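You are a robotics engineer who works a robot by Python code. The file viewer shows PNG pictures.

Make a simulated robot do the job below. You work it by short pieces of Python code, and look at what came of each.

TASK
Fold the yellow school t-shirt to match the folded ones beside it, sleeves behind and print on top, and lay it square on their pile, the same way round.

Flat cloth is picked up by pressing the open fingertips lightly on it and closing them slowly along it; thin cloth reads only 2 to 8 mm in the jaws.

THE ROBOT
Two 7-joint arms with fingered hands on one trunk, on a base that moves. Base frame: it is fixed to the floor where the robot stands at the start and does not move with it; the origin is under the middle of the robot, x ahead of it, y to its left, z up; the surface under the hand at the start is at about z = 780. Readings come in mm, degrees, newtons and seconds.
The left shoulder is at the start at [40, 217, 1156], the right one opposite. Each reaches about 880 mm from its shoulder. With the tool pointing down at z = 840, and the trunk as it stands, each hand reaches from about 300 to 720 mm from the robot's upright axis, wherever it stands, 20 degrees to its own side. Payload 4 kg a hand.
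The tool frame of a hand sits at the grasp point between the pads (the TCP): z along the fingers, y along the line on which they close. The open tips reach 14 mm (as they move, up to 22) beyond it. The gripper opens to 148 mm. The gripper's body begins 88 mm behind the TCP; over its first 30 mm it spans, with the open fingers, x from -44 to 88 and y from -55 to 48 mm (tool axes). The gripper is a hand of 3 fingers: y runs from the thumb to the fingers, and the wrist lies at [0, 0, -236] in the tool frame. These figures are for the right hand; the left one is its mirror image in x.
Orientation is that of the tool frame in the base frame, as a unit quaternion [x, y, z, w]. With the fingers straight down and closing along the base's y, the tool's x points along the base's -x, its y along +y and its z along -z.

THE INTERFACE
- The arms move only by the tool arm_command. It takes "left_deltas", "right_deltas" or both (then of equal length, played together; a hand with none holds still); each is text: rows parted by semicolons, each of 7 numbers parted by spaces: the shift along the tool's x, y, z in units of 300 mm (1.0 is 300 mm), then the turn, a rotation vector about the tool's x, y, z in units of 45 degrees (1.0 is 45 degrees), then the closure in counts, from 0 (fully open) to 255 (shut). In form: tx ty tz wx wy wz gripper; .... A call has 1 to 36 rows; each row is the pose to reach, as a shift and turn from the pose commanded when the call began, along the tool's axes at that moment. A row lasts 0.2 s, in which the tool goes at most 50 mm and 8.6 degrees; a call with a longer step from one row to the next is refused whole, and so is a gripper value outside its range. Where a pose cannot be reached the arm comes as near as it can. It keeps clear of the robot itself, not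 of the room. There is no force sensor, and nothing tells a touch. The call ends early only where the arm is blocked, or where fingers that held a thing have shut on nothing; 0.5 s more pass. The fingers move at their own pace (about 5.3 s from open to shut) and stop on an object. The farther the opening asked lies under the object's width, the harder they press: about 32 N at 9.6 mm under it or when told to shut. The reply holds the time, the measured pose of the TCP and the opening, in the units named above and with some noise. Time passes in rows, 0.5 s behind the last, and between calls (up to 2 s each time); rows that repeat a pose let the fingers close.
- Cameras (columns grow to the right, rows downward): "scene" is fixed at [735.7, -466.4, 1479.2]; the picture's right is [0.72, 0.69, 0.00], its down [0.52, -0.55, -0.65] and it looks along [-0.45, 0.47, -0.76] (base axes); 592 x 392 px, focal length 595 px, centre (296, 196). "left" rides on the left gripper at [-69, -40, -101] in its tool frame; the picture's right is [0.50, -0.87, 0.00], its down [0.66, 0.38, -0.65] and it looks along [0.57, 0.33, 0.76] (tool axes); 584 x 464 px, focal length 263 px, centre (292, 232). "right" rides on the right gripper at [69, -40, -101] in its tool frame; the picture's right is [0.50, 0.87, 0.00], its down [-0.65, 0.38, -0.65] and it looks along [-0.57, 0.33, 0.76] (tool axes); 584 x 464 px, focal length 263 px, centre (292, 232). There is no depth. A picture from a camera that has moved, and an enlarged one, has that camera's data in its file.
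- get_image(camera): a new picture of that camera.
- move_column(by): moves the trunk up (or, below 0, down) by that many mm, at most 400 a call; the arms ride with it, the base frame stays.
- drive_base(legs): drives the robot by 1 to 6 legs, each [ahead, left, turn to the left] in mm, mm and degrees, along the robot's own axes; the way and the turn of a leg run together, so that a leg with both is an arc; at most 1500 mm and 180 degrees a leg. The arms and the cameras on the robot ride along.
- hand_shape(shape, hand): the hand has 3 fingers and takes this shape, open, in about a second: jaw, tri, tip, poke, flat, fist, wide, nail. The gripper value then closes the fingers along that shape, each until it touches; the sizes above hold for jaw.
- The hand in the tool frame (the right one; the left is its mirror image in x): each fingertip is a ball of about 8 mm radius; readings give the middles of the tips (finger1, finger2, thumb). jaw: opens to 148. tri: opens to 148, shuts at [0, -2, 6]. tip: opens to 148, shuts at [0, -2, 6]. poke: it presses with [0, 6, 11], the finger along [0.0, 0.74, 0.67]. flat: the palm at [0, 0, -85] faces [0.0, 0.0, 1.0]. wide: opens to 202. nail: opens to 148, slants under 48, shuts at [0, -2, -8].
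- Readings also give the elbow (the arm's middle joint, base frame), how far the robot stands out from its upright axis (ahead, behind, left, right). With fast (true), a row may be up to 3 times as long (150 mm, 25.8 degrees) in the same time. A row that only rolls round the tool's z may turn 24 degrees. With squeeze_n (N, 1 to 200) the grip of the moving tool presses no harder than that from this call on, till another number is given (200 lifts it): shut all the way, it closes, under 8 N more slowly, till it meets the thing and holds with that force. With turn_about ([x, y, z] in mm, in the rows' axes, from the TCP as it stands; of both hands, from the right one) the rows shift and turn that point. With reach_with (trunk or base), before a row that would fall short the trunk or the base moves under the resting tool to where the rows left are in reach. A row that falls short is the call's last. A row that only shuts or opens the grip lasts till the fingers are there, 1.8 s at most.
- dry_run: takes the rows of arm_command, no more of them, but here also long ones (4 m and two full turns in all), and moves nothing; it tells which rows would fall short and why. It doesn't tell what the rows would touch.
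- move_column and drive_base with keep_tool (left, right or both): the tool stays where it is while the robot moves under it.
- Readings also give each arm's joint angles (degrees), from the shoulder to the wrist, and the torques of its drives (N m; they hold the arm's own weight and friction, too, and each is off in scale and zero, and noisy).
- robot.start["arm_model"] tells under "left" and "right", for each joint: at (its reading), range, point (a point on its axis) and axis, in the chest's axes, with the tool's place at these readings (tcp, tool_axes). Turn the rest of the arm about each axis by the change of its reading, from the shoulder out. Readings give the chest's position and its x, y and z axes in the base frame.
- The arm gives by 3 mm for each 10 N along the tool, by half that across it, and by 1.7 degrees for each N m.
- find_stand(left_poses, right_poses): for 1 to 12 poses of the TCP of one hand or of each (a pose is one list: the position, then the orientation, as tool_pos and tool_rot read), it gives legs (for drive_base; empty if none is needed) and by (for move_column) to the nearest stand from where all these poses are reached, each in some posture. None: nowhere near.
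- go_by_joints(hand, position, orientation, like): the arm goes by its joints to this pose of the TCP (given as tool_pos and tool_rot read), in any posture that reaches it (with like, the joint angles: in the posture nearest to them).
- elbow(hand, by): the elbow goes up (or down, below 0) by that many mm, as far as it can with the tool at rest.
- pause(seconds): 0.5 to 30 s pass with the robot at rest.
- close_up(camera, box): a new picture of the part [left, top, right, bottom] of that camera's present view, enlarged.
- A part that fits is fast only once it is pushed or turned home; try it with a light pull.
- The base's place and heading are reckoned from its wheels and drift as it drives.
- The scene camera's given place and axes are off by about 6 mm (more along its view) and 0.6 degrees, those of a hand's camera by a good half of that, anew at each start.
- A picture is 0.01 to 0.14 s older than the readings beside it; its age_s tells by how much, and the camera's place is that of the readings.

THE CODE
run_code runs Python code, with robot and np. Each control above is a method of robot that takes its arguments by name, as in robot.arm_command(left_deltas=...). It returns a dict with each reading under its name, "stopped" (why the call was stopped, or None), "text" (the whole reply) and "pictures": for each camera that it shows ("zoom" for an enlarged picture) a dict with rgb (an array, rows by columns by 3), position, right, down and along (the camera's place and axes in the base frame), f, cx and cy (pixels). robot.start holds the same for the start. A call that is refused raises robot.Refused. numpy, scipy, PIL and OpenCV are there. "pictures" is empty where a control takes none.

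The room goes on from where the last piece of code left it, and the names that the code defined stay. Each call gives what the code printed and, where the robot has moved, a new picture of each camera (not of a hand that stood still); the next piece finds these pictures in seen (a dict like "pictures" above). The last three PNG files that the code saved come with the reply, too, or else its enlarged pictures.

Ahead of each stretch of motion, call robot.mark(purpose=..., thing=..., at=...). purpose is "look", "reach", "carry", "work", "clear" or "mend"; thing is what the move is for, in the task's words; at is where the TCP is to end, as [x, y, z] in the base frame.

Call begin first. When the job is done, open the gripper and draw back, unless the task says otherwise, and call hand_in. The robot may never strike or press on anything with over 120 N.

Request:
begin()

```text
The code runs in /workdir/runs/start0.
time_s: 0.0
left_tool_pos: [473.0, 83.3, 1065.3]
left_tool_rot: [0.0, 1.0, 0.0, -0.001]
left_gripper_width: 147.8
left_shape: jaw
left_fingertips: [[-71.0, 40.8, 6.2], [71.0, 41.5, 5.4], [-0.3, -82.1, 6.4]]
left_joint angles: [109.5, 24.7, -90.7, 98.1, -110.4, 116.4, -54.8]
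left_joint torques: [25.43, -0.59, 4.33, -0.32, -0.15, -0.09, 0.13]
left_elbow: [365.0, 342.0, 1270.0]
right_tool_pos: [343.4, -295.2, 1012.8]
right_tool_rot: [0.0, 1.0, 0.0, -0.001]
right_gripper_width: 147.8
right_shape: jaw
right_fingertips: [[70.2, 40.7, 6.0], [-71.5, 40.3, 6.3], [0.6, -82.2, 6.3]]
right_joint angles: [90.2, 64.5, -68.3, 132.8, -124.6, 134.2, 110.6]
right_joint torques: [10.51, 1.23, 5.28, -0.74, -0.01, 0.08, -0.03]
right_elbow: [223.0, -534.0, 1168.0]
trunk travel left (down, up): [-326.0, 179.0]
robot x, y, heading: [-2.0, 0.0, -0.0]
stands out: [570.0, 280.0, 400.0, 600.0]
chest position: [4.8, -1.2, 1155.1]
chest axes: [[1.0, 0.0, -0.0042], [0.0, 1.0, 0.0011], [0.0042, -0.0011, 1.0]]
at 0 s; pictures: scene, right, left
```

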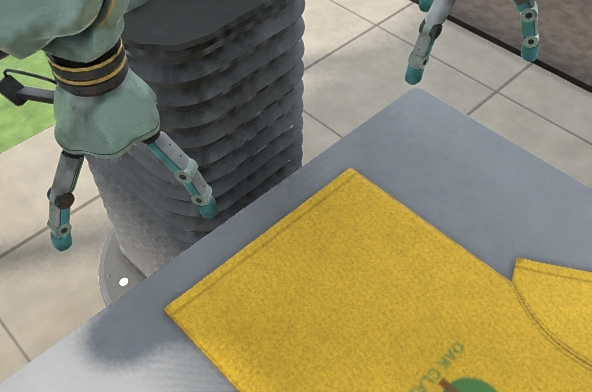

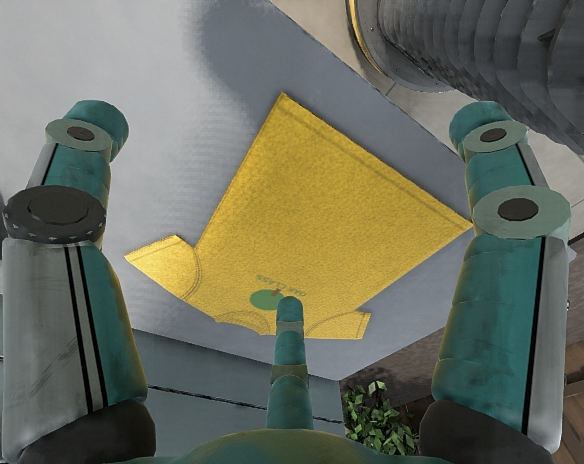

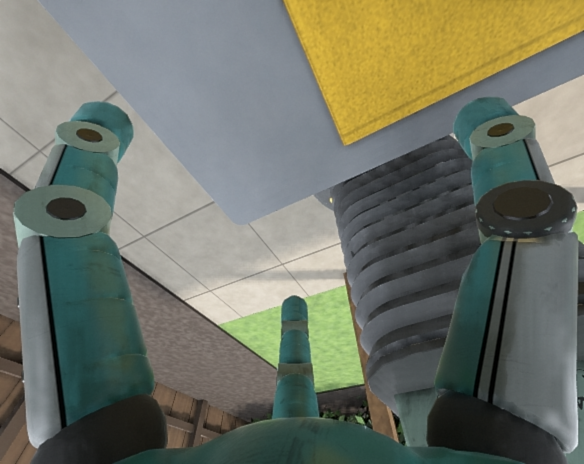

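```python
import json, os
from PIL import Image
print(robot.start.keys())
for k,v in robot.start['pictures'].items():
    print(k, {a:(b if a!='rgb' else b.shape) for a,b in v.items()})
print(json.dumps(robot.start['arm_model'], default=str)[:4000])
print([m for m in dir(robot) if not m.startswith('_')])
```

```text
dict_keys(['stopped', 'text', 'time_s', 'left_tool_pos', 'left_tool_rot', 'left_gripper_width', 'left_shape', 'left_fingertips', 'left_joint angles', 'left_joint torques', 'left_elbow', 'right_tool_pos', 'right_tool_rot', 'right_gripper_width', 'right_shape', 'right_fingertips', 'right_joint angles', 'right_joint torques', 'right_elbow', 'trunk travel left (down, up)', 'robot x, y, heading', 'stands out', 'chest position', 'chest axes', 'pictures', 'arm_model'])
scene {'position': array([ 735.7, -466.4, 1479.2]), 'right': array([0.7246, 0.6891, 0.    ]), 'down': array([ 0.5246, -0.5516, -0.6484]), 'along': array([-0.4469,  0.4699, -0.7613]), 'f': 594.9, 'cx': 296.0, 'cy': 196.0, 'age_s': 0.016, 'rgb': (392, 592, 3)}
right {'position': array([ 274.8, -334.3, 1113.6]), 'right': array([-5.005e-01,  8.658e-01,  4.000e-04]), 'down': array([0.6552, 0.3784, 0.6539]), 'along': array([ 0.566 ,  0.3275, -0.7566]), 'f': 263.3, 'cx': 292.0, 'cy': 232.0, 'age_s': 0.028, 'rgb': (464, 584, 3)}
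left {'position': array([ 541.6,   43.5, 1166.2]), 'right': array([-4.994e-01, -8.664e-01, -6.000e-04]), 'down': array([-0.6552,  0.3772,  0.6545]), 'along': array([-0.5668,  0.3273, -0.7561]), 'f': 263.3, 'cx': 292.0, 'cy': 232.0, 'age_s': 0.034, 'rgb': (464, 584, 3)}
{"left": {"at": [109.5, 24.72, -90.66, 98.07, -110.44, 116.45, -54.84], "range": [[-66.0, 170.0], [-23.0, 147.0], [-147.0, 147.0], [2.0, 144.0], [-164.0, 164.0], [-164.0, 164.0], [-172.0, 172.0]], "point": [[35.2, 147.7, 0.8], [35.2, 217.8, 0.7], [128.9, 263.7, 34.3], [359.4, 343.4, 116.5], [410.9, 266.8, 133.9], [462.6, 85.9, 150.4], [462.9, 85.8, 95.4]], "axis": [[0.0, -1.0, 0.0011], [-0.3376, 0.001, 0.9413], [-0.855, -0.4185, -0.3062], [0.3331, 0.0095, -0.9429], [-0.2735, 0.9579, -0.087], [0.4946, 0.709, 0.5026], [-0.0068, 0.0013, 1.0]], "slides": [false, false, false, false, false, false, false], "tcp": [464.2, 85.6, -85.3], "tool_axes": [[-1.0, -0.0008, -0.0068], [-0.0008, 1.0, -0.0013], [0.0068, -0.0013, -1.0]]}, "right": {"at": [90.22, 64.47, -68.3, 132.79, -124.62, 134.15, 110.61], "range": [[-66.0, 170.0], [-23.0, 147.0], [-147.0, 147.0], [2.0, 144.0], [-164.0, 164.0], [-164.0, 164.0], [-172.0, 172.0]], "point": [[35.2, -145.2, 1.1], [35.2, -215.3, 1.2], [82.4, -314.2, 1.7], [217.7, -532.8, 14.1], [272.8, -463.9, 46.1], [333.3, -292.6, 97.7], [333.7, -292.7, 42.7]], "axis": [[0.0, -1.0, 0.0011], [0.0079, -0.0011, -1.0], [0.431, -0.9024, 0.0044], [-0.3409, -0.1583, 0.9267], [0.3204, 0.9071, 0.2729], [-0.3017, 0.8095, -0.5037], [0.007, -0.0017, -1.0]], "slides": [false, false, false, false, false, false, false], "tcp": [335.0, -293.0, -138.0], "tool_axes": [[-1.0, -0.0006, -0.007], [-0.0005, 1.0, -0.0017], [0.007, -0.0017, -1.0]]}}
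['Refused', 'start']
at 0 s; pictures: none, as the robot has not moved
```

```python
import cv2
from scipy.spatial.transform import Rotation as R
def ray(p,u,v):
    d=np.array(p['along'])+(u-p['cx'])/p['f']*np.array(p['right'])+(v-p['cy'])/p['f']*np.array(p['down'])
    return d
def bp(p,u,v,z=780):
    d=ray(p,u,v); o=np.array(p['position']); t=(z-o[2])/d[2]
    return o+t*d
def proj(p,X):
    X=np.asarray(X,float)-np.array(p['position'])
    w=X@np.array(p['along'])
    return np.stack([p['cx']+p['f']*(X@np.array(p['right']))/w, p['cy']+p['f']*(X@np.array(p['down']))/w],-1),w
def ortho(p,z=780,xr=(150,1050),yr=(-800,500),s=1.0,grid=100):
    # image: up = +x, left = +y
    xs=np.arange(xr[1],xr[0],-1/s); ys=np.arange(yr[1],yr[0],-1/s)
    X,Y=np.meshgrid(xs,ys,indexing='ij')
    uv,w=proj(p,np.stack([X,Y,np.full_like(X,z)],-1))
    uv[w<=0]=-1
    im=cv2.remap(np.ascontiguousarray(p['rgb']),uv[...,0].astype(np.float32)-0.5,uv[...,1].astype(np.float32)-0.5,cv2.INTER_CUBIC)
    if grid:
        for x in range(int(np.ceil(xr[0]/grid)*grid),xr[1],grid):
            r=int((xr[1]-x)*s); 
            ov=im.copy(); cv2.line(ov,(0,r),(im.shape[1],r),(255,0,0),1); im=cv2.addWeighted(ov,0.35,im,0.65,0)
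            cv2.putText(im,str(x),(2,r-2),0,0.4,(255,255,255),1)
        for y in range(int(np.ceil(yr[0]/grid)*grid),yr[1],grid):
            c=int((yr[1]-y)*s)
            ov=im.copy(); cv2.line(ov,(c,0),(c,im.shape[0]),(255,0,0),1); im=cv2.addWeighted(ov,0.35,im,0.65,0)
            cv2.putText(im,str(y),(c+2,12),0,0.4,(255,255,255),1)
    return im
def save(im,name):
    Image.fromarray(im).save(name)
P0=robot.start['pictures']
for k in P0: save(ortho(P0[k],s=0.9),f'o_{k}.png')
```

```text
at 0 s; pictures: o_scene.png, o_right.png, o_left.png
```

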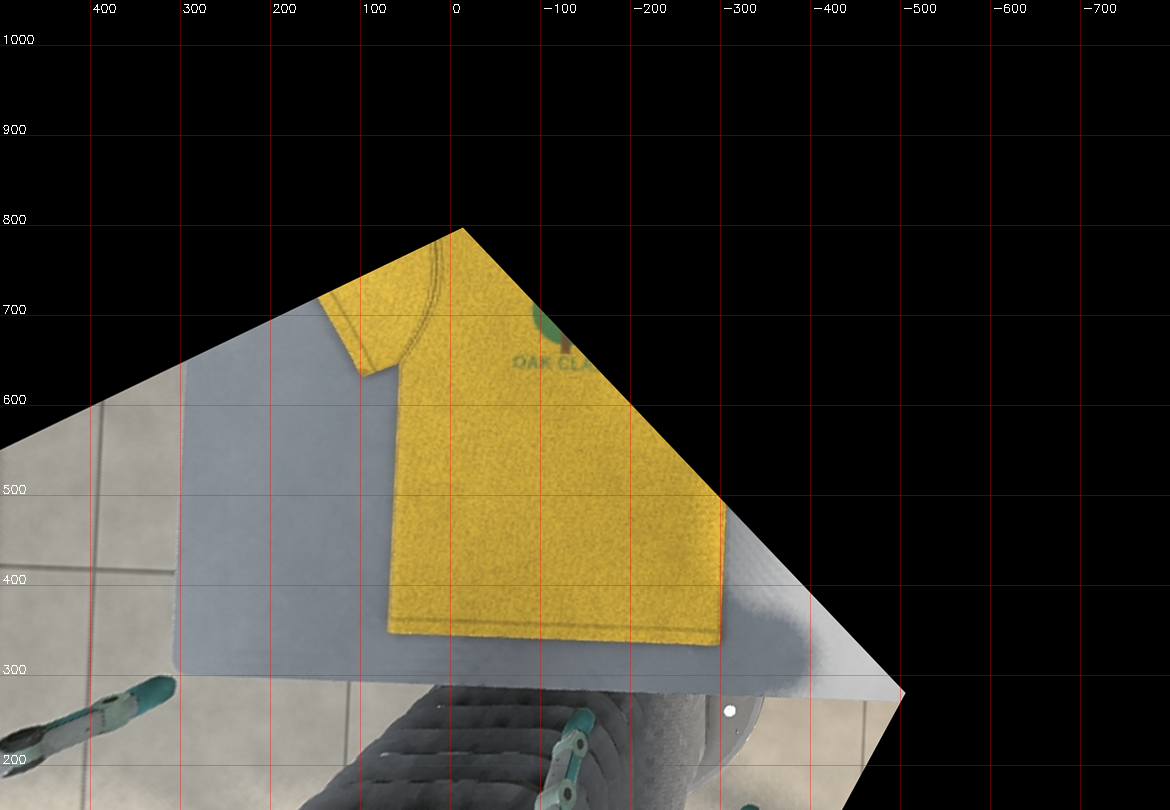

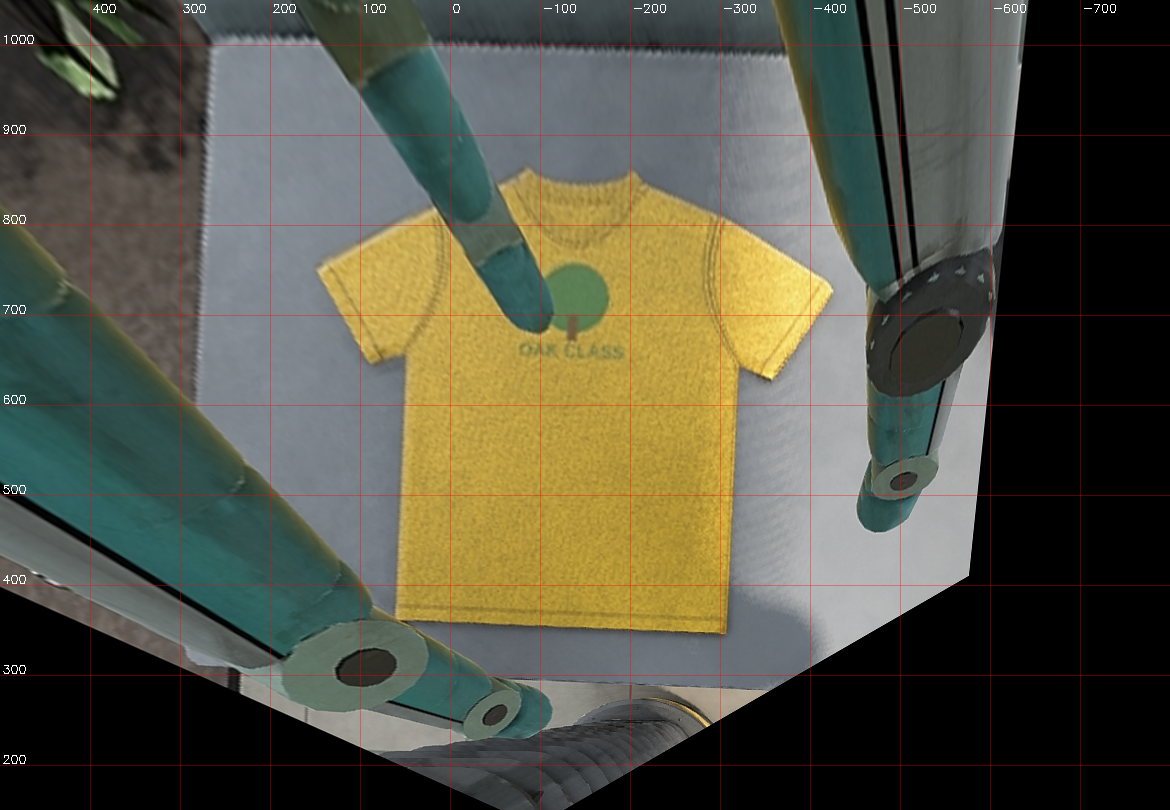

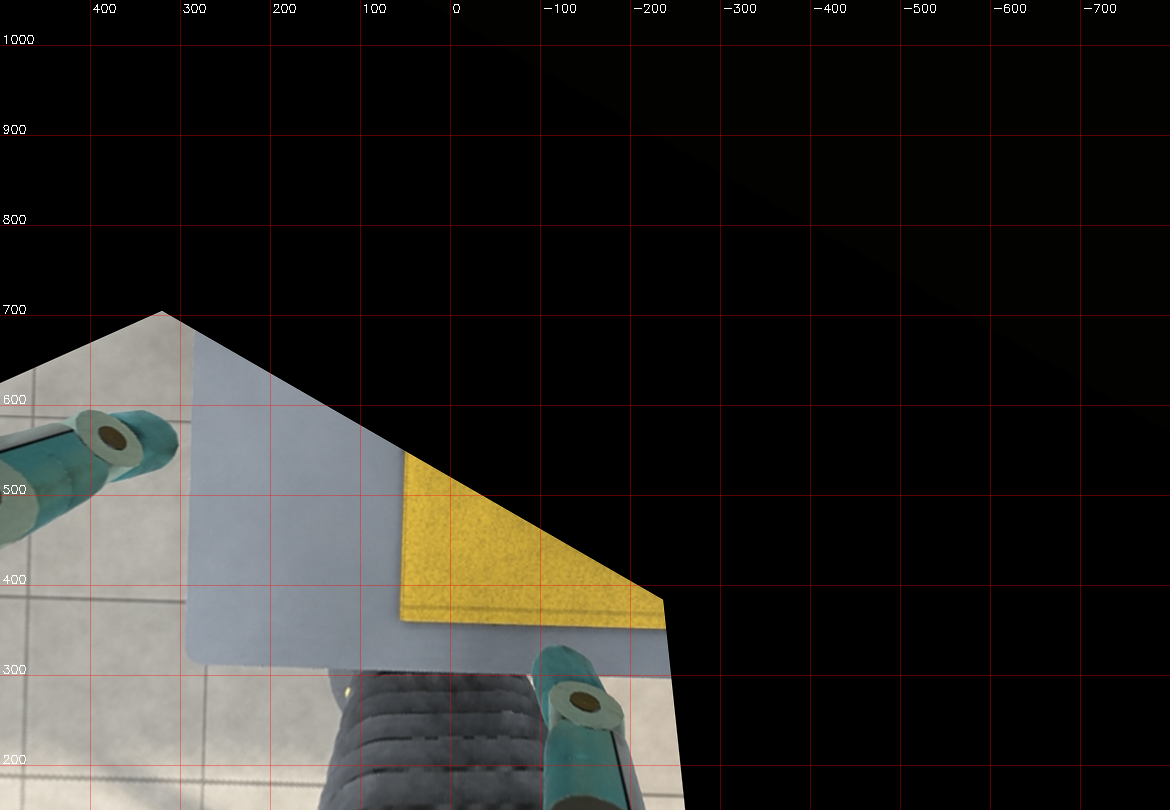

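```python
a=robot.close_up(camera='right',box=[0,150,150,350])
b=robot.close_up(camera='right',box=[110,200,390,360])
print(a['pictures'].keys(), a['pictures']['zoom']['rgb'].shape)
for u,v in [(0,225),(0,0),(0,300),(0,150)]: print(bp(P0['right'],u,v))
```

```text
dict_keys(['zoom']) (464, 584, 3)
[ 750.21287788 -611.16990473  780.        ]
[ 410.85688605 -576.0380954   780.        ]
[1006.62135647 -637.71457758  780.        ]
[ 593.2307178  -594.91833573  780.        ]
at 0 s; pictures: 002_zoom.png, 003_zoom.png
```

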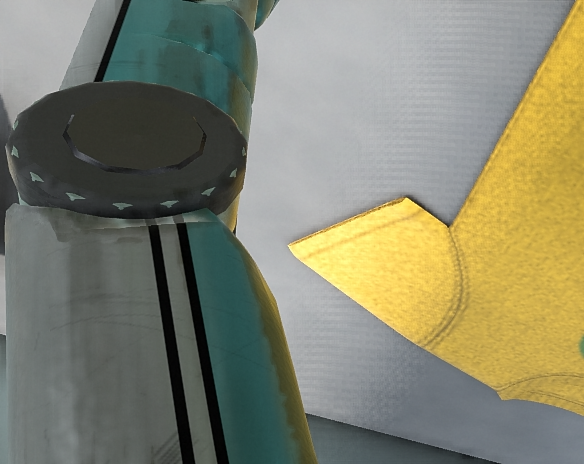

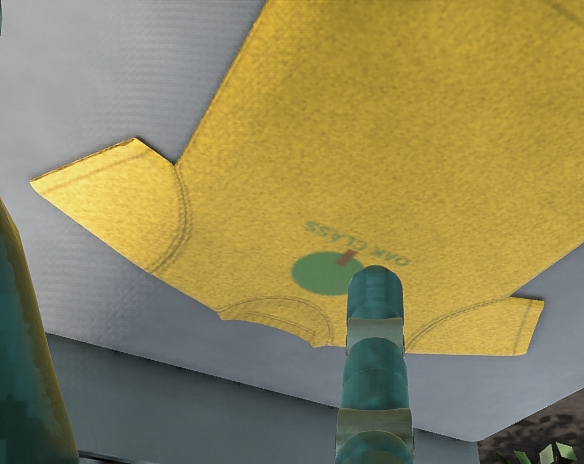

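```python
from scipy.spatial.transform import Slerp
RD=R.from_quat([0,1,0,0])
def yawR(deg): return R.from_euler('z',deg,degrees=True)*RD
S0=robot.start
cmd={h:[np.array(S0[h+'_tool_pos'],float),R.from_quat(S0[h+'_tool_rot']),0] for h in('left','right')}
last=S0
def rows_text(h,poses):
    p0,r0,_=cmd[h]; out=[]
    for p,r,g in poses:
        t=r0.inv().apply(np.asarray(p,float)-p0)/300
        w=np.degrees((r0.inv()*r).as_rotvec())/45
        out.append(' '.join(f'{x:.5f}' for x in [*t,*w])+f' {int(round(g))}')
    return '; '.join(out)
def seg(a,b,n=None,step=45,rstep=8,ease=False):
    pa,ra,ga=a; pb,rb,gb=b
    pa=np.asarray(pa,float); pb=np.asarray(pb,float)
    if n is None:
        n=max(1,int(np.ceil(np.linalg.norm(pb-pa)/step)),int(np.ceil(np.degrees((ra.inv()*rb).magnitude())/rstep)))
    sl=Slerp([0,1],R.concatenate([ra,rb]))
    out=[]
    for i in range(1,n+1):
        s=i/n
        if ease: s=0.5-0.5*np.cos(np.pi*s)
        out.append([pa+(pb-pa)*s,sl(min(1,s)),ga+(gb-ga)*s])
    return out
def show(r,keys=None):
    for k in r:
        if k in('text','pictures','arm_model'): continue
        if keys is None or any(q in k for q in keys): print(k,r[k])
def dry(left=None,right=None):
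    kw={}
    if left: kw['left_deltas']=rows_text('left',left)
    if right: kw['right_deltas']=rows_text('right',right)
    r=robot.dry_run(**kw); print(r['text']); return r
def run(left=None,right=None,quiet=False,**kw):
    global last
    if left: kw['left_deltas']=rows_text('left',left)
    if right: kw['right_deltas']=rows_text('right',right)
    r=robot.arm_command(**kw); last=r
    for h,ps in(('left',left),('right',right)):
        if ps: cmd[h]=[np.array(ps[-1][0],float),ps[-1][1],ps[-1][2]]
    if r['stopped']: print('STOPPED',r['stopped']); print(r['text'])
    elif not quiet: show(r,['time','tool_pos','tool_rot','width','angles','chest p'])
    return r
for tgt,yaw in [((430,-500,1060),-60),((430,-500,1060),-75),((400,-450,1060),-75)]:
    dry(right=seg(cmd['right'],[tgt,yawR(yaw),0]))
```

```text
every row is in reach
right fingertips at the last pose, as now bent (base frame): [[429.0, -417.0, 1056.0], [500.0, -540.0, 1056.0], [358.0, -540.0, 1056.0]]
every row is in reach
right fingertips at the last pose, as now bent (base frame): [[450.0, -420.0, 1056.0], [487.0, -557.0, 1056.0], [350.0, -520.0, 1056.0]]
every row is in reach
right fingertips at the last pose, as now bent (base frame): [[420.0, -370.0, 1056.0], [457.0, -507.0, 1056.0], [320.0, -470.0, 1055.0]]
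at 0 s; pictures: scene
```

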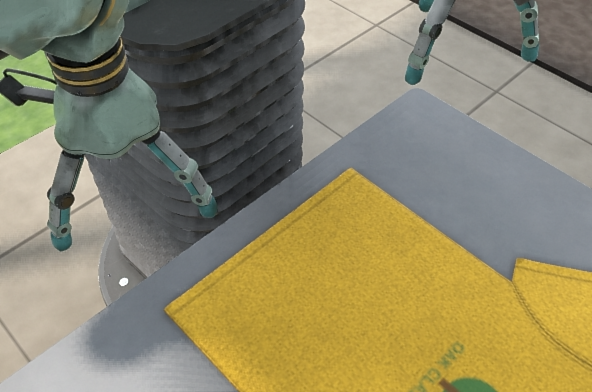

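```python
tgt=(450,-490,1050)
robot.mark(purpose='look',thing='pile of folded t-shirts',at=list(tgt))
r=run(right=seg(cmd['right'],[tgt,yawR(-60),0],n=12,ease=True))
p=robot.get_image(camera='right')['pictures']['right']; P1=p
save(ortho(p,xr=(150,1100),yr=(-1250,-150),s=1.0),'o_right.png')
```

```text
time_s 3.8
left_tool_pos [472.9, 83.7, 1065.1]
left_tool_rot [0.0, 1.0, 0.001, -0.001]
left_gripper_width 147.8
left_joint angles [109.5, 24.8, -90.7, 98.2, -110.4, 116.4, -54.9]
right_tool_pos [449.0, -489.0, 1052.0]
right_tool_rot [0.499, 0.866, 0.003, -0.001]
right_gripper_width 147.8
right_joint angles [104.6, 70.0, -84.6, 89.0, -138.7, 139.7, 116.1]
chest position [4.9, -1.8, 1155.5]
at 4 s; pictures: scene, right, o_right.png
```

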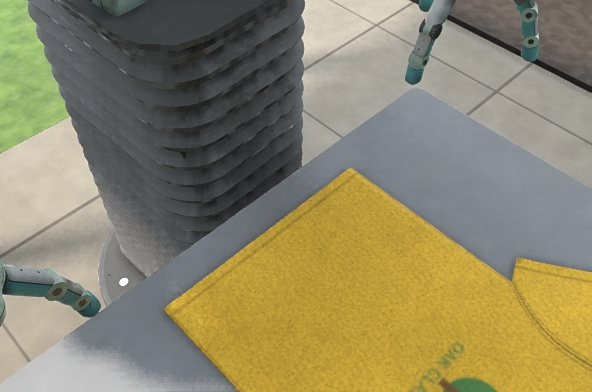

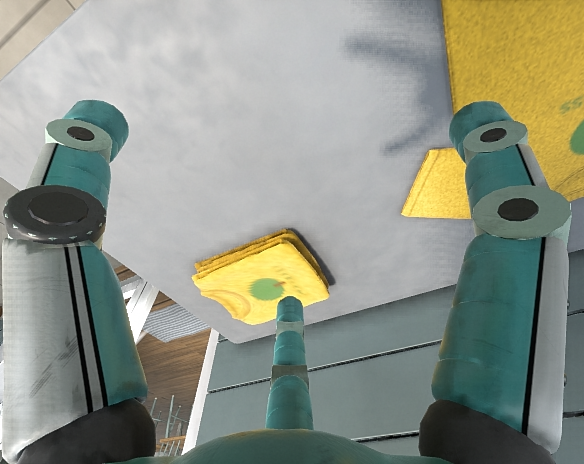

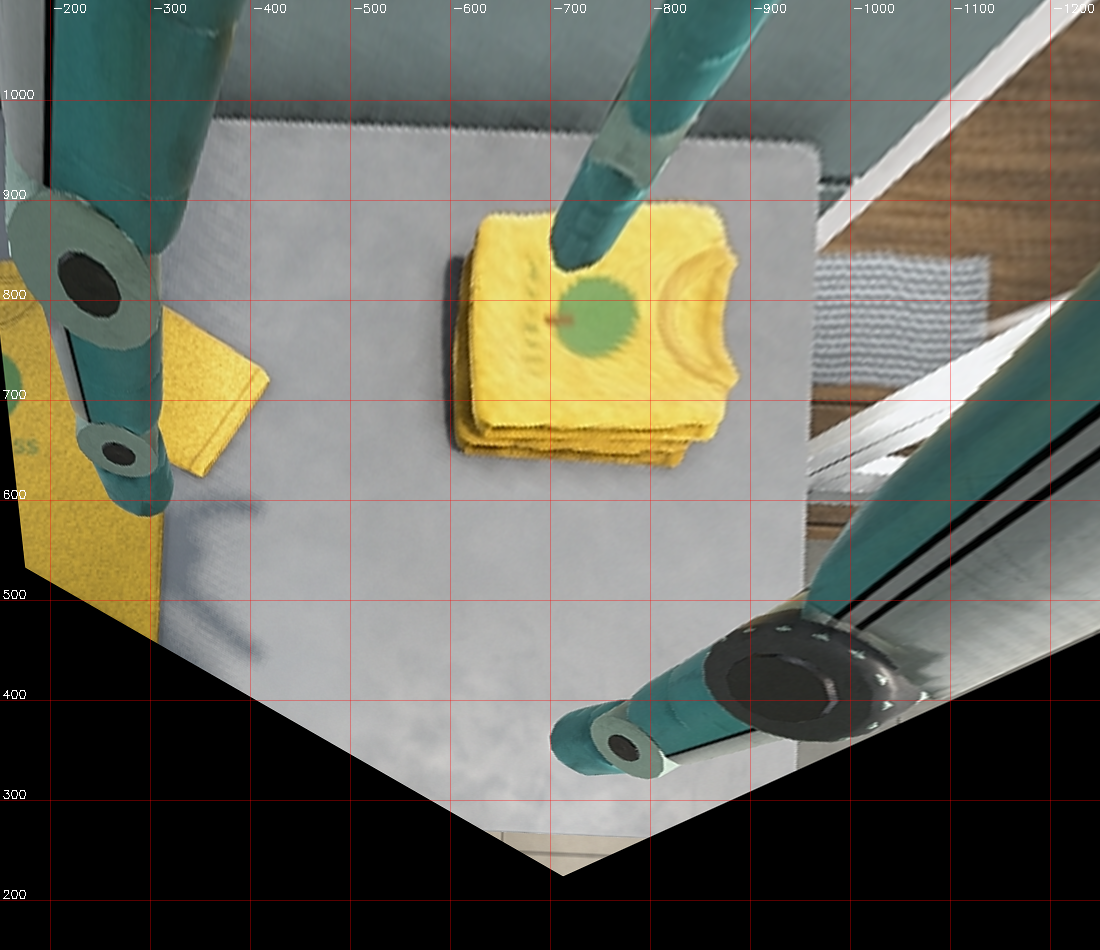

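```python
z1=robot.close_up(camera='right',box=[180,210,340,337])['pictures']['zoom']
z2=robot.close_up(camera='right',box=[185,215,285,295])['pictures']['zoom']
z3=robot.close_up(camera='right',box=[245,220,345,300])['pictures']['zoom']
print({a:b for a,b in z1.items() if a!='rgb'})
```

```text
{'position': array([ 379.9, -449.4, 1152.7]), 'right': array([0.498 , 0.8672, 0.0068]), 'down': array([ 0.6546, -0.381 ,  0.6529]), 'along': array([ 0.5688, -0.3206, -0.7574]), 'f': 961.1, 'cx': 408.8, 'cy': 80.5, 'age_s': 0.017}
at 4 s; pictures: 011_zoom.png, 012_zoom.png, 013_zoom.png
```

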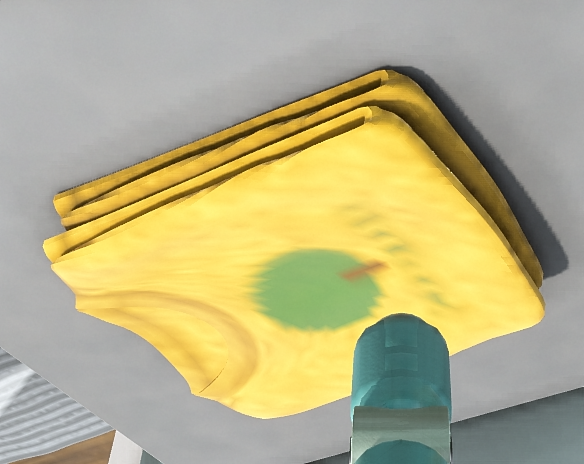

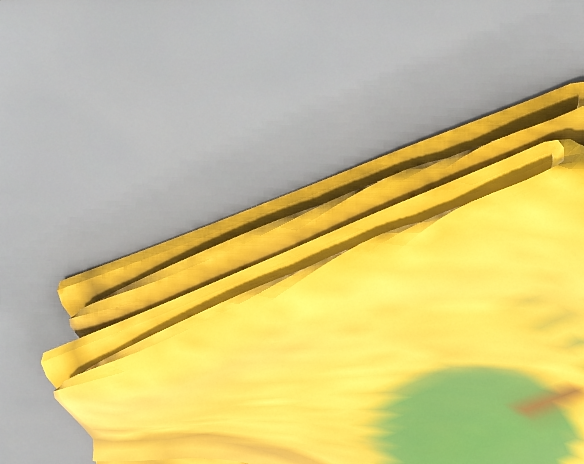

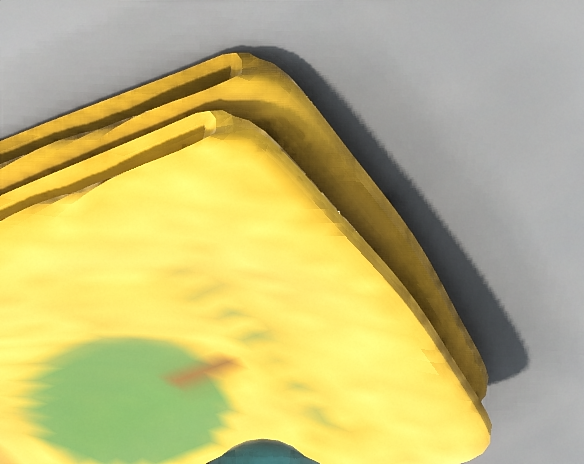

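```python
def plane_dist(p,uv1,uv2):
    d1=ray(p,*uv1); d2=ray(p,*uv2); n=np.cross(d1,d2); n/=np.linalg.norm(n)
    o=np.array(p['position'])
    return n, [round(float(n@(o-np.array([0,0,z]))/np.linalg.norm(n[:2]))) for z in (500,780,900)]
print('scene left sil',plane_dist(P0['scene'],(45,45),(118,235)))
print('scene right sil',plane_dist(P0['scene'],(304,20),(302,160)))
print('left cam sil',plane_dist(P0['left'],(335,200),(372,380)))
print('right cam sil',plane_dist(P0['right'],(400,62),(560,148)))
for z in (0,100,200,300,400):
    print(z,[np.round(np.linalg.norm(bp(P0['scene'],u,v,z)[:2])) for u,v in[(99,280),(104,250),(112,232),(108,305)]],
     [np.round(np.linalg.norm(bp(P0['right'],u,v,z)[:2])) for u,v in[(347,5),(358,50),(385,78),(420,90)]],
     [np.round(np.linalg.norm(bp(P0['left'],u,v,z)[:2])) for u,v in[(316,196),(330,212)]])
sc=robot.get_image(camera='scene')['pictures']['scene']
a=robot.close_up(camera='scene',box=[60,150,280,330])
a=robot.close_up(camera='left',box=[280,120,480,320])
im=cv2.resize(P0['right']['rgb'][0:170,330:584],None,fx=3,fy=3,interpolation=cv2.INTER_CUBIC); save(im,'a.png')
save(a['pictures']['zoom']['rgb'],'b.png')
save(robot.close_up(camera='scene',box=[60,150,280,330])['pictures']['zoom']['rgb'],'c.png')
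```

```text
scene left sil (array([-0.33780759, -0.94121311, -0.00197575]), [189, 189, 189])
scene right sil (array([-0.73612712, -0.67683959,  0.00224461]), [-224, -224, -225])
left cam sil (array([ 0.24851567,  0.96860328, -0.00690224]), [172, 174, 175])
right cam sil (array([ 0.99046197,  0.13778169, -0.00113559]), [225, 226, 226])
0 [np.float64(374.0), np.float64(421.0), np.float64(449.0), np.float64(320.0)] [np.float64(260.0), np.float64(273.0), np.float64(289.0), np.float64(323.0)] [np.float64(362.0), np.float64(428.0)]
100 [np.float64(325.0), np.float64(355.0), np.float64(375.0), np.float64(287.0)] [np.float64(276.0), np.float64(282.0), np.float64(282.0), np.float64(296.0)] [np.float64(314.0), np.float64(362.0)]
200 [np.float64(287.0), np.float64(298.0), np.float64(306.0), np.float64(269.0)] [np.float64(291.0), np.float64(291.0), np.float64(280.0), np.float64(274.0)] [np.float64(274.0), np.float64(301.0)]
300 [np.float64(265.0), np.float64(253.0), np.float64(248.0), np.float64(267.0)] [np.float64(306.0), np.float64(303.0), np.float64(282.0), np.float64(261.0)] [np.float64(245.0), np.float64(248.0)]
400 [np.float64(262.0), np.float64(228.0), np.float64(208.0), np.float64(282.0)] [np.float64(322.0), np.float64(315.0), np.float64(289.0), np.float64(256.0)] [np.float64(232.0), np.float64(209.0)]
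at 4 s; pictures: a.png, b.png, c.png
```

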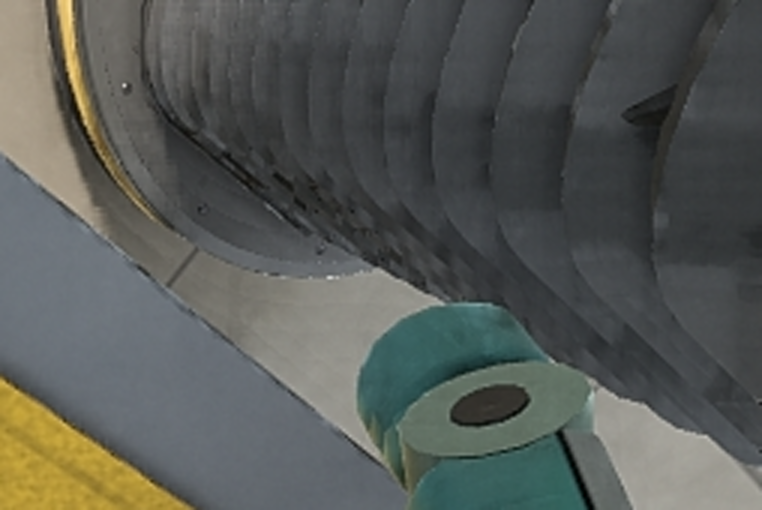

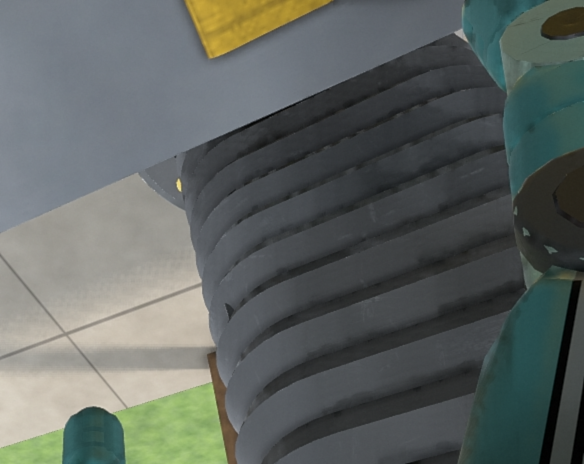

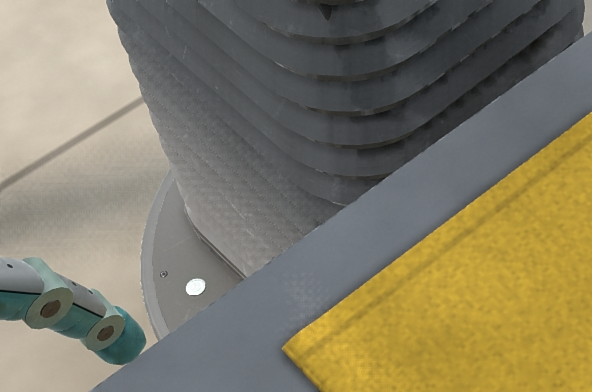

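```python
def zoomgrid(p,z,xr,yr,s,name,grid=50):
    save(ortho(p,z=z,xr=xr,yr=yr,s=s,grid=grid),name)
zoomgrid(P0['right'],782,(320,900),(-460,180),1.8,'a.png')
zoomgrid(z1,812,(600,900),(-900,-560),3,'b.png')
zoomgrid(z1,780,(600,930),(-920,-560),3,'c.png')
```

```text
at 4 s; pictures: a.png, b.png, c.png
```

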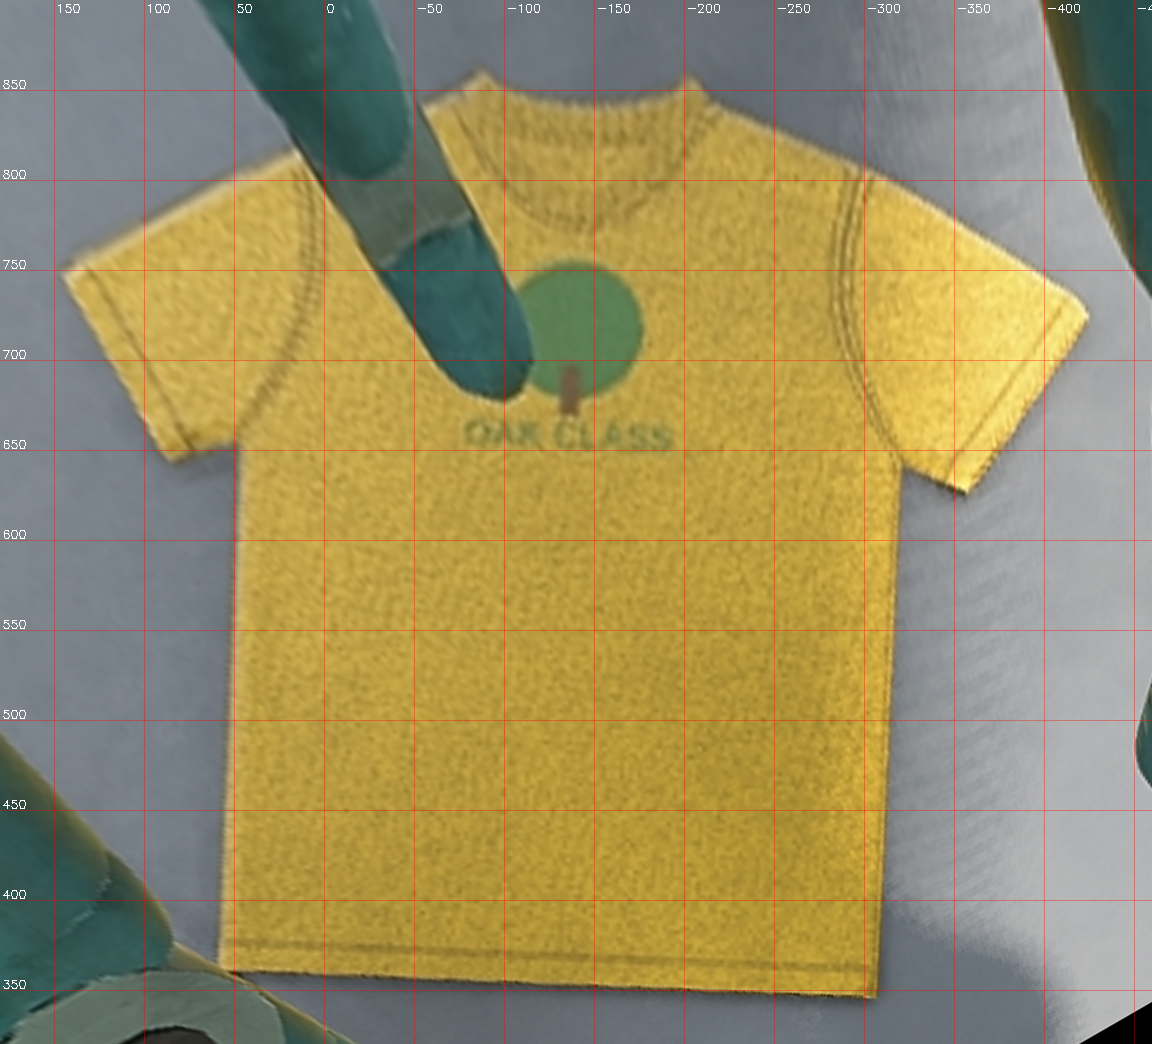

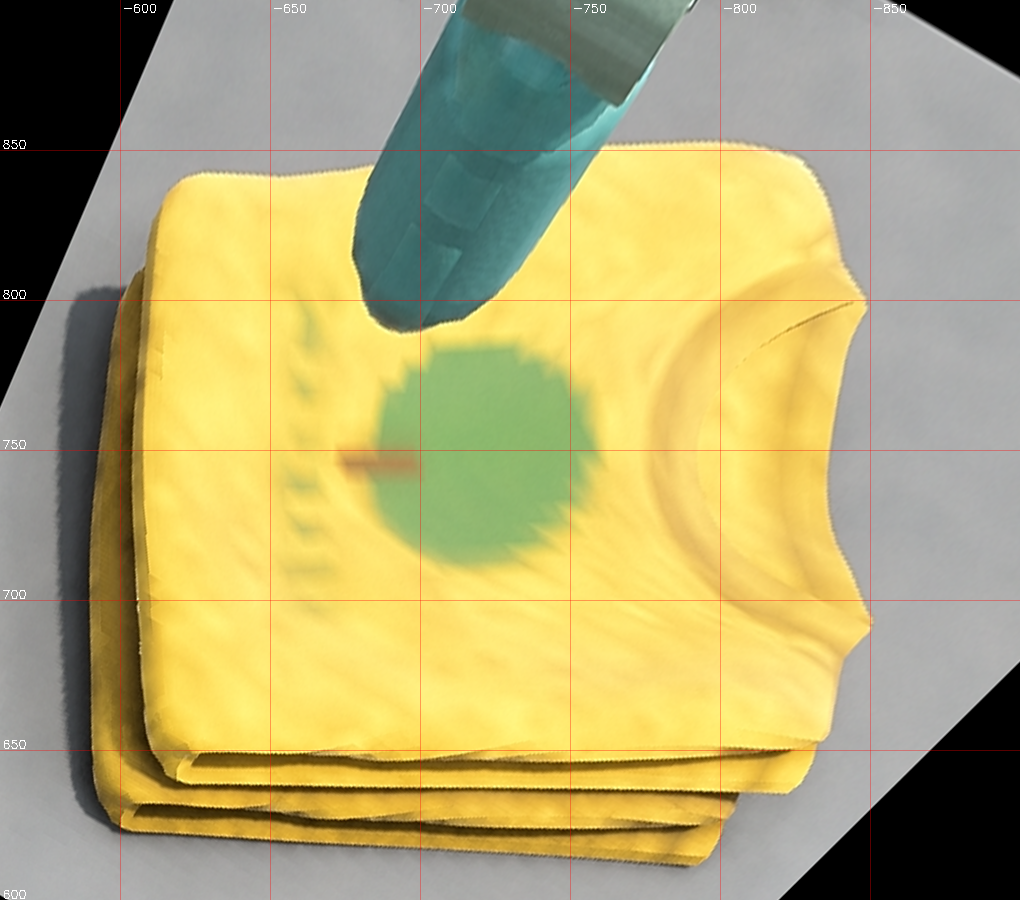

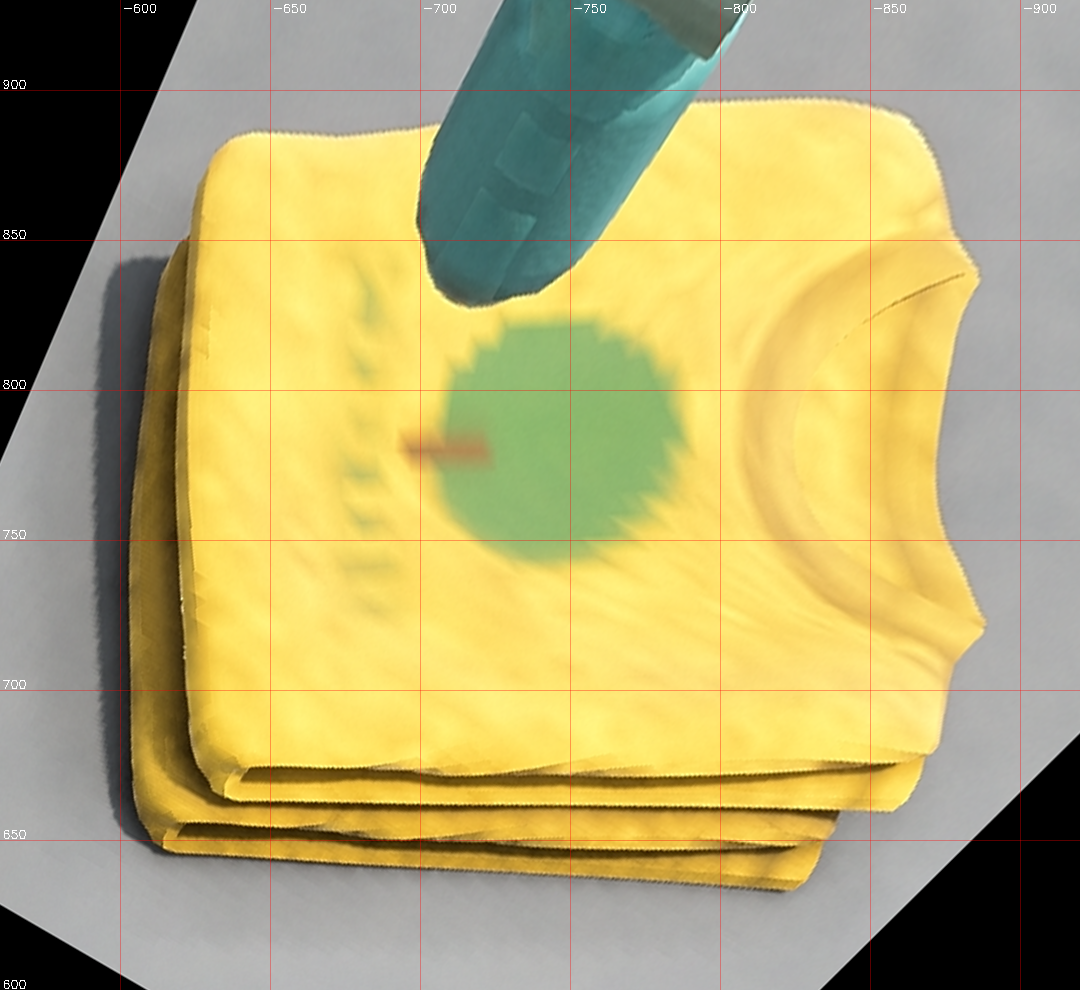

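```python
from scipy.optimize import least_squares
AM=robot.start['arm_model']
def fk(h,q,pts=False):
    m=AM[h]; T=np.eye(4); P=[]
    for i in range(7):
        a=np.array(m['axis'][i]); a=a/np.linalg.norm(a); p=np.array(m['point'][i])
        P.append(T[:3,:3]@p+T[:3,3])
        Rm=R.from_rotvec(a*np.radians(q[i]-m['at'][i])).as_matrix()
        Ti=np.eye(4); Ti[:3,:3]=Rm; Ti[:3,3]=p-Rm@p
        T=T@Ti
    pos=T[:3,:3]@np.array(m['tcp'])+T[:3,3]; Rt=T[:3,:3]@np.array(m['tool_axes']).T
    return (pos,Rt,P) if pts else (pos,Rt)
p_,R_=fk('right',last['right_joint angles']); CA=np.array(last['chest axes']).T
print(CA@p_+last['chest position'], last['right_tool_pos'], R.from_matrix(CA@R_).as_quat())
def ik(h,pos,rot,stand,q0):
    x,y,th,z=stand
    Rb=R.from_euler('z',th,degrees=True)
    pc=Rb.inv().apply(np.array(pos)-[x,y,z])-[5,0,0]; Rc=(Rb.inv()*rot)
    rg=np.array(AM[h]['range']); q0=np.clip(q0,rg[:,0]+1,rg[:,1]-1)
    def f(q):
        p,Rt=fk(h,q)
        return np.r_[p-pc, 300*(R.from_matrix(Rt)*Rc.inv()).as_rotvec(), 0.01*(q-q0)]
    s=least_squares(f,q0,bounds=(rg[:,0],rg[:,1]))
    p,Rt,P=fk(h,s.x,True)
    return s.x, np.linalg.norm(s.fun[:6]), [Rb.apply(k+[5,0,0])+[x,y,z] for k in (P[1],P[3],P[5])]
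# shirt frame
SA=-2.4
eu=np.array([np.cos(np.radians(SA)),np.sin(np.radians(SA)),0]); ev=np.array([-eu[1],eu[0],0])
H0=np.array([353.5,-124,0])
def sh(u,v,z=782): return H0+u*eu+v*ev+[0,0,z]
print(sh(20,-104),sh(452,-104))
def tilt(r,axis,deg): return R.from_rotvec(np.radians(deg)*np.array(axis,float))*r
for stand in [(20,-300,38,1155),(20,-300,38,1090),(30,-330,45,1120),(20,-280,30,1090)]:
  for tl in (15,25):
    rR=tilt(yawR(210+SA),ev,-tl); rL=tilt(yawR(150+SA),ev,5)
    qR,eR,PR=ik('right',sh(452,-104,795)+8*eu,rR,stand,[90,60,-80,70,-130,130,-130])
    qL,eL,PL=ik('left',sh(20,-104,795)-8*eu,rL,stand,[110,25,-90,98,-110,116,50])
    print(stand,tl,'\n R',qR.round(),round(eR,1),np.round(PR).tolist(),'\n L',qL.round(),round(eL,1),np.round(PL).tolist())
```

```text
[ 444.74123546 -487.43861935 1055.29178982] [449.0, -489.0, 1052.0] [0.49798658 0.86717663 0.00356961 0.00114705]
[ 369.12738861 -228.7462874   782.        ] [ 800.74845122 -246.83656982  782.        ]
(20, -300, 38, 1155) 15 
 R [  69.   38.  -71.   48. -144.   89.  -95.] 0.0 [[184.0, -445.0, 1156.0], [537.0, -424.0, 1059.0], [748.0, -245.0, 1023.0]] 
 L [  75.  -13.  -99.   91. -133.  105.   92.] 0.0 [[-82.0, -104.0, 1156.0], [251.0, 16.0, 1061.0], [382.0, -229.0, 1030.0]]
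(20, -300, 38, 1155) 25 
 R [  65.   42.  -69.   63. -155.   86.  -82.] 0.0 [[184.0, -445.0, 1156.0], [532.0, -457.0, 1043.0], [709.0, -243.0, 1009.0]] 
 L [  75.  -13.  -99.   91. -133.  105.   92.] 0.0 [[-82.0, -104.0, 1156.0], [251.0, 16.0, 1061.0], [382.0, -229.0, 1030.0]]
(20, -300, 38, 1090) 15 
 R [  76.   41.  -72.   54. -145.   97.  -97.] 0.0 [[184.0, -445.0, 1091.0], [545.0, -437.0, 1028.0], [748.0, -245.0, 1023.0]] 
 L [  82.  -13.  -94.   95. -128.  109.   92.] 0.0 [[-82.0, -104.0, 1091.0], [259.0, 21.0, 1044.0], [382.0, -229.0, 1030.0]]
(20, -300, 38, 1090) 25 
 R [  71.   45.  -70.   68. -155.   95.  -85.] 0.0 [[184.0, -445.0, 1091.0], [541.0, -466.0, 1011.0], [709.0, -243.0, 1009.0]] 
 L [  82.  -13.  -94.   95. -128.  109.   92.] 0.0 [[-82.0, -104.0, 1091.0], [259.0, 21.0, 1044.0], [382.0, -229.0, 1030.0]]
(30, -330, 45, 1120) 15 
 R [  69.   49.  -70.   62. -146.   96.  -89.] 0.0 [[211.0, -454.0, 1121.0], [568.0, -458.0, 1040.0], [748.0, -245.0, 1023.0]] 
 L [  80.  -15.  -98.   92. -129.  107.   87.] 0.0 [[-96.0, -148.0, 1121.0], [232.0, 5.0, 1057.0], [382.0, -229.0, 1030.0]]
(30, -330, 45, 1120) 25 
 R [  65.   52.  -69.   74. -156.   93.  -78.] 0.0 [[211.0, -454.0, 1121.0], [564.0, -481.0, 1028.0], [709.0, -243.0, 1009.0]] 
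 L [  80.  -15.  -98.   92. -129.  107.   87.] 0.0 [[-96.0, -148.0, 1121.0], [232.0, 5.0, 1057.0], [382.0, -229.0, 1030.0]]
(20, -280, 30, 1090) 15 
 R [  78.   28.  -74.   42. -143.   94. -103.] 0.0 [[162.0, -446.0, 1091.0], [522.0, -409.0, 1033.0], [748.0, -245.0, 1023.0]] 
 L [  81.   -8.  -93.   99. -130.  111.   99.] 0.0 [[-54.0, -71.0, 1091.0], [292.0, 35.0, 1036.0], [382.0, -229.0, 1030.0]]
(20, -280, 30, 1090) 25 
 R [  74.   34.  -72.   60. -154.   92.  -89.] 0.0 [[162.0, -446.0, 1091.0], [520.0, -449.0, 1012.0], [709.0, -243.0, 1009.0]] 
 L [  81.   -8.  -93.   99. -130.  111.   99.] 0.0 [[-54.0, -71.0, 1091.0], [292.0, 35.0, 1036.0], [382.0, -229.0, 1030.0]]
at 4 s; pictures: none, as the robot has not moved
```

```python
def leg_to(x,y,th):
    x0,y0,t0=last['robot x, y, heading']
    d=R.from_euler('z',-t0,degrees=True).apply([x-x0,y-y0,0])[:2]; a=np.radians(th-t0)
    if abs(a)<1e-4: return [float(d[0]),float(d[1]),0.0]
    V=np.array([[np.sin(a),-(1-np.cos(a))],[1-np.cos(a),np.sin(a)]])/a
    v=np.linalg.solve(V,d); return [float(v[0]),float(v[1]),float(th-t0)]
def sync(r):
    global last
    last=r
    for h in('left','right'):
        cmd[h][0]=np.array(r[h+'_tool_pos'],float); cmd[h][1]=R.from_quat(r[h+'_tool_rot'])
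lg=leg_to(0,-300,38); print(lg)
robot.mark(purpose='reach',thing='yellow t-shirt',at=[805,-247,795])
r=robot.drive_base(legs=[lg]); sync(r); print(r['text'])
```

```text
[-97.55762176814507, -289.585064445519, 38.0]
time_s: 6.8
left_tool_pos: [321.7, 55.7, 1065.0]
left_tool_rot: [-0.328, 0.945, 0.001, -0.001]
left_gripper_width: 147.8
left_shape: jaw
left_fingertips: [[-71.0, 40.8, 6.2], [71.0, 41.5, 5.4], [-0.3, -82.1, 6.4]]
left_joint angles: [109.5, 24.9, -90.7, 98.2, -110.4, 116.4, -54.9]
left_joint torques: [24.6, -1.2, 4.46, -0.38, -0.05, -0.07, 0.2]
left_elbow: [76.0, 192.0, 1271.0]
right_tool_pos: [657.1, -408.9, 1052.0]
right_tool_rot: [0.187, 0.982, 0.0, -0.001]
right_gripper_width: 147.8
right_shape: jaw
right_fingertips: [[70.2, 40.7, 6.0], [-71.5, 40.3, 6.3], [0.6, -82.2, 6.3]]
right_joint angles: [104.7, 69.9, -84.8, 89.0, -138.9, 139.9, 116.1]
right_joint torques: [11.63, -2.02, 6.22, -0.29, 0.04, -0.01, -0.05]
right_elbow: [490.0, -619.0, 1198.0]
trunk travel left (down, up): [-327.0, 179.0]
robot x, y, heading: [2.0, -305.0, 38.1]
stands out: [570.0, 280.0, 400.0, 610.0]
chest position: [7.0, -301.3, 1155.5]
chest axes: [[0.7855, 0.6188, -0.0044], [-0.6188, 0.7855, 0.0011], [0.0041, 0.0019, 1.0]]
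at 7 s; pictures: scene, right, left
```

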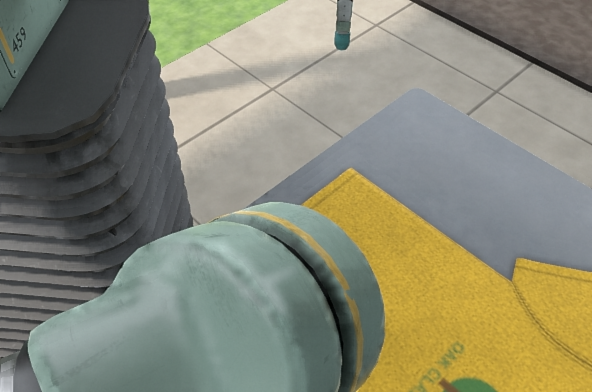

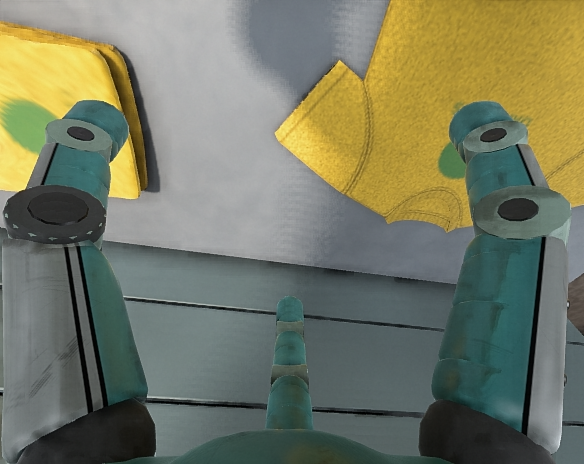

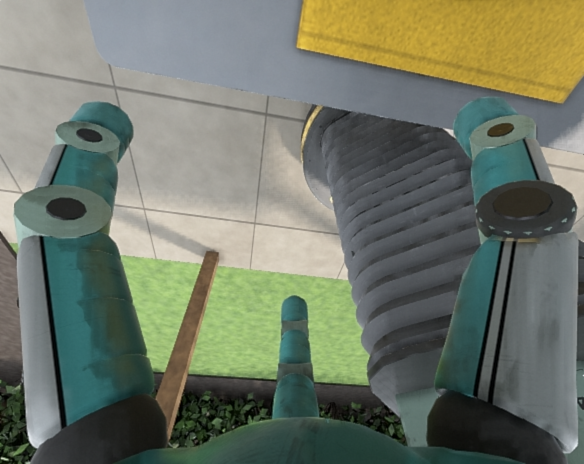

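```python
P2=dict(seen)
z4=robot.close_up(camera='right',box=[0,0,240,200])['pictures']['zoom']
z5=robot.close_up(camera='right',box=[260,40,500,240])['pictures']['zoom']
z6=robot.close_up(camera='left',box=[280,0,584,200])['pictures']['zoom']
zoomgrid(z4,812,(600,900),(-900,-560),3,'a.png')
zoomgrid(z5,782,(600,900),(-460,-60),2.5,'b.png')
zoomgrid(z6,782,(260,460),(-350,100),2.5,'c.png')
```

```text
at 7 s; pictures: a.png, b.png, c.png
```

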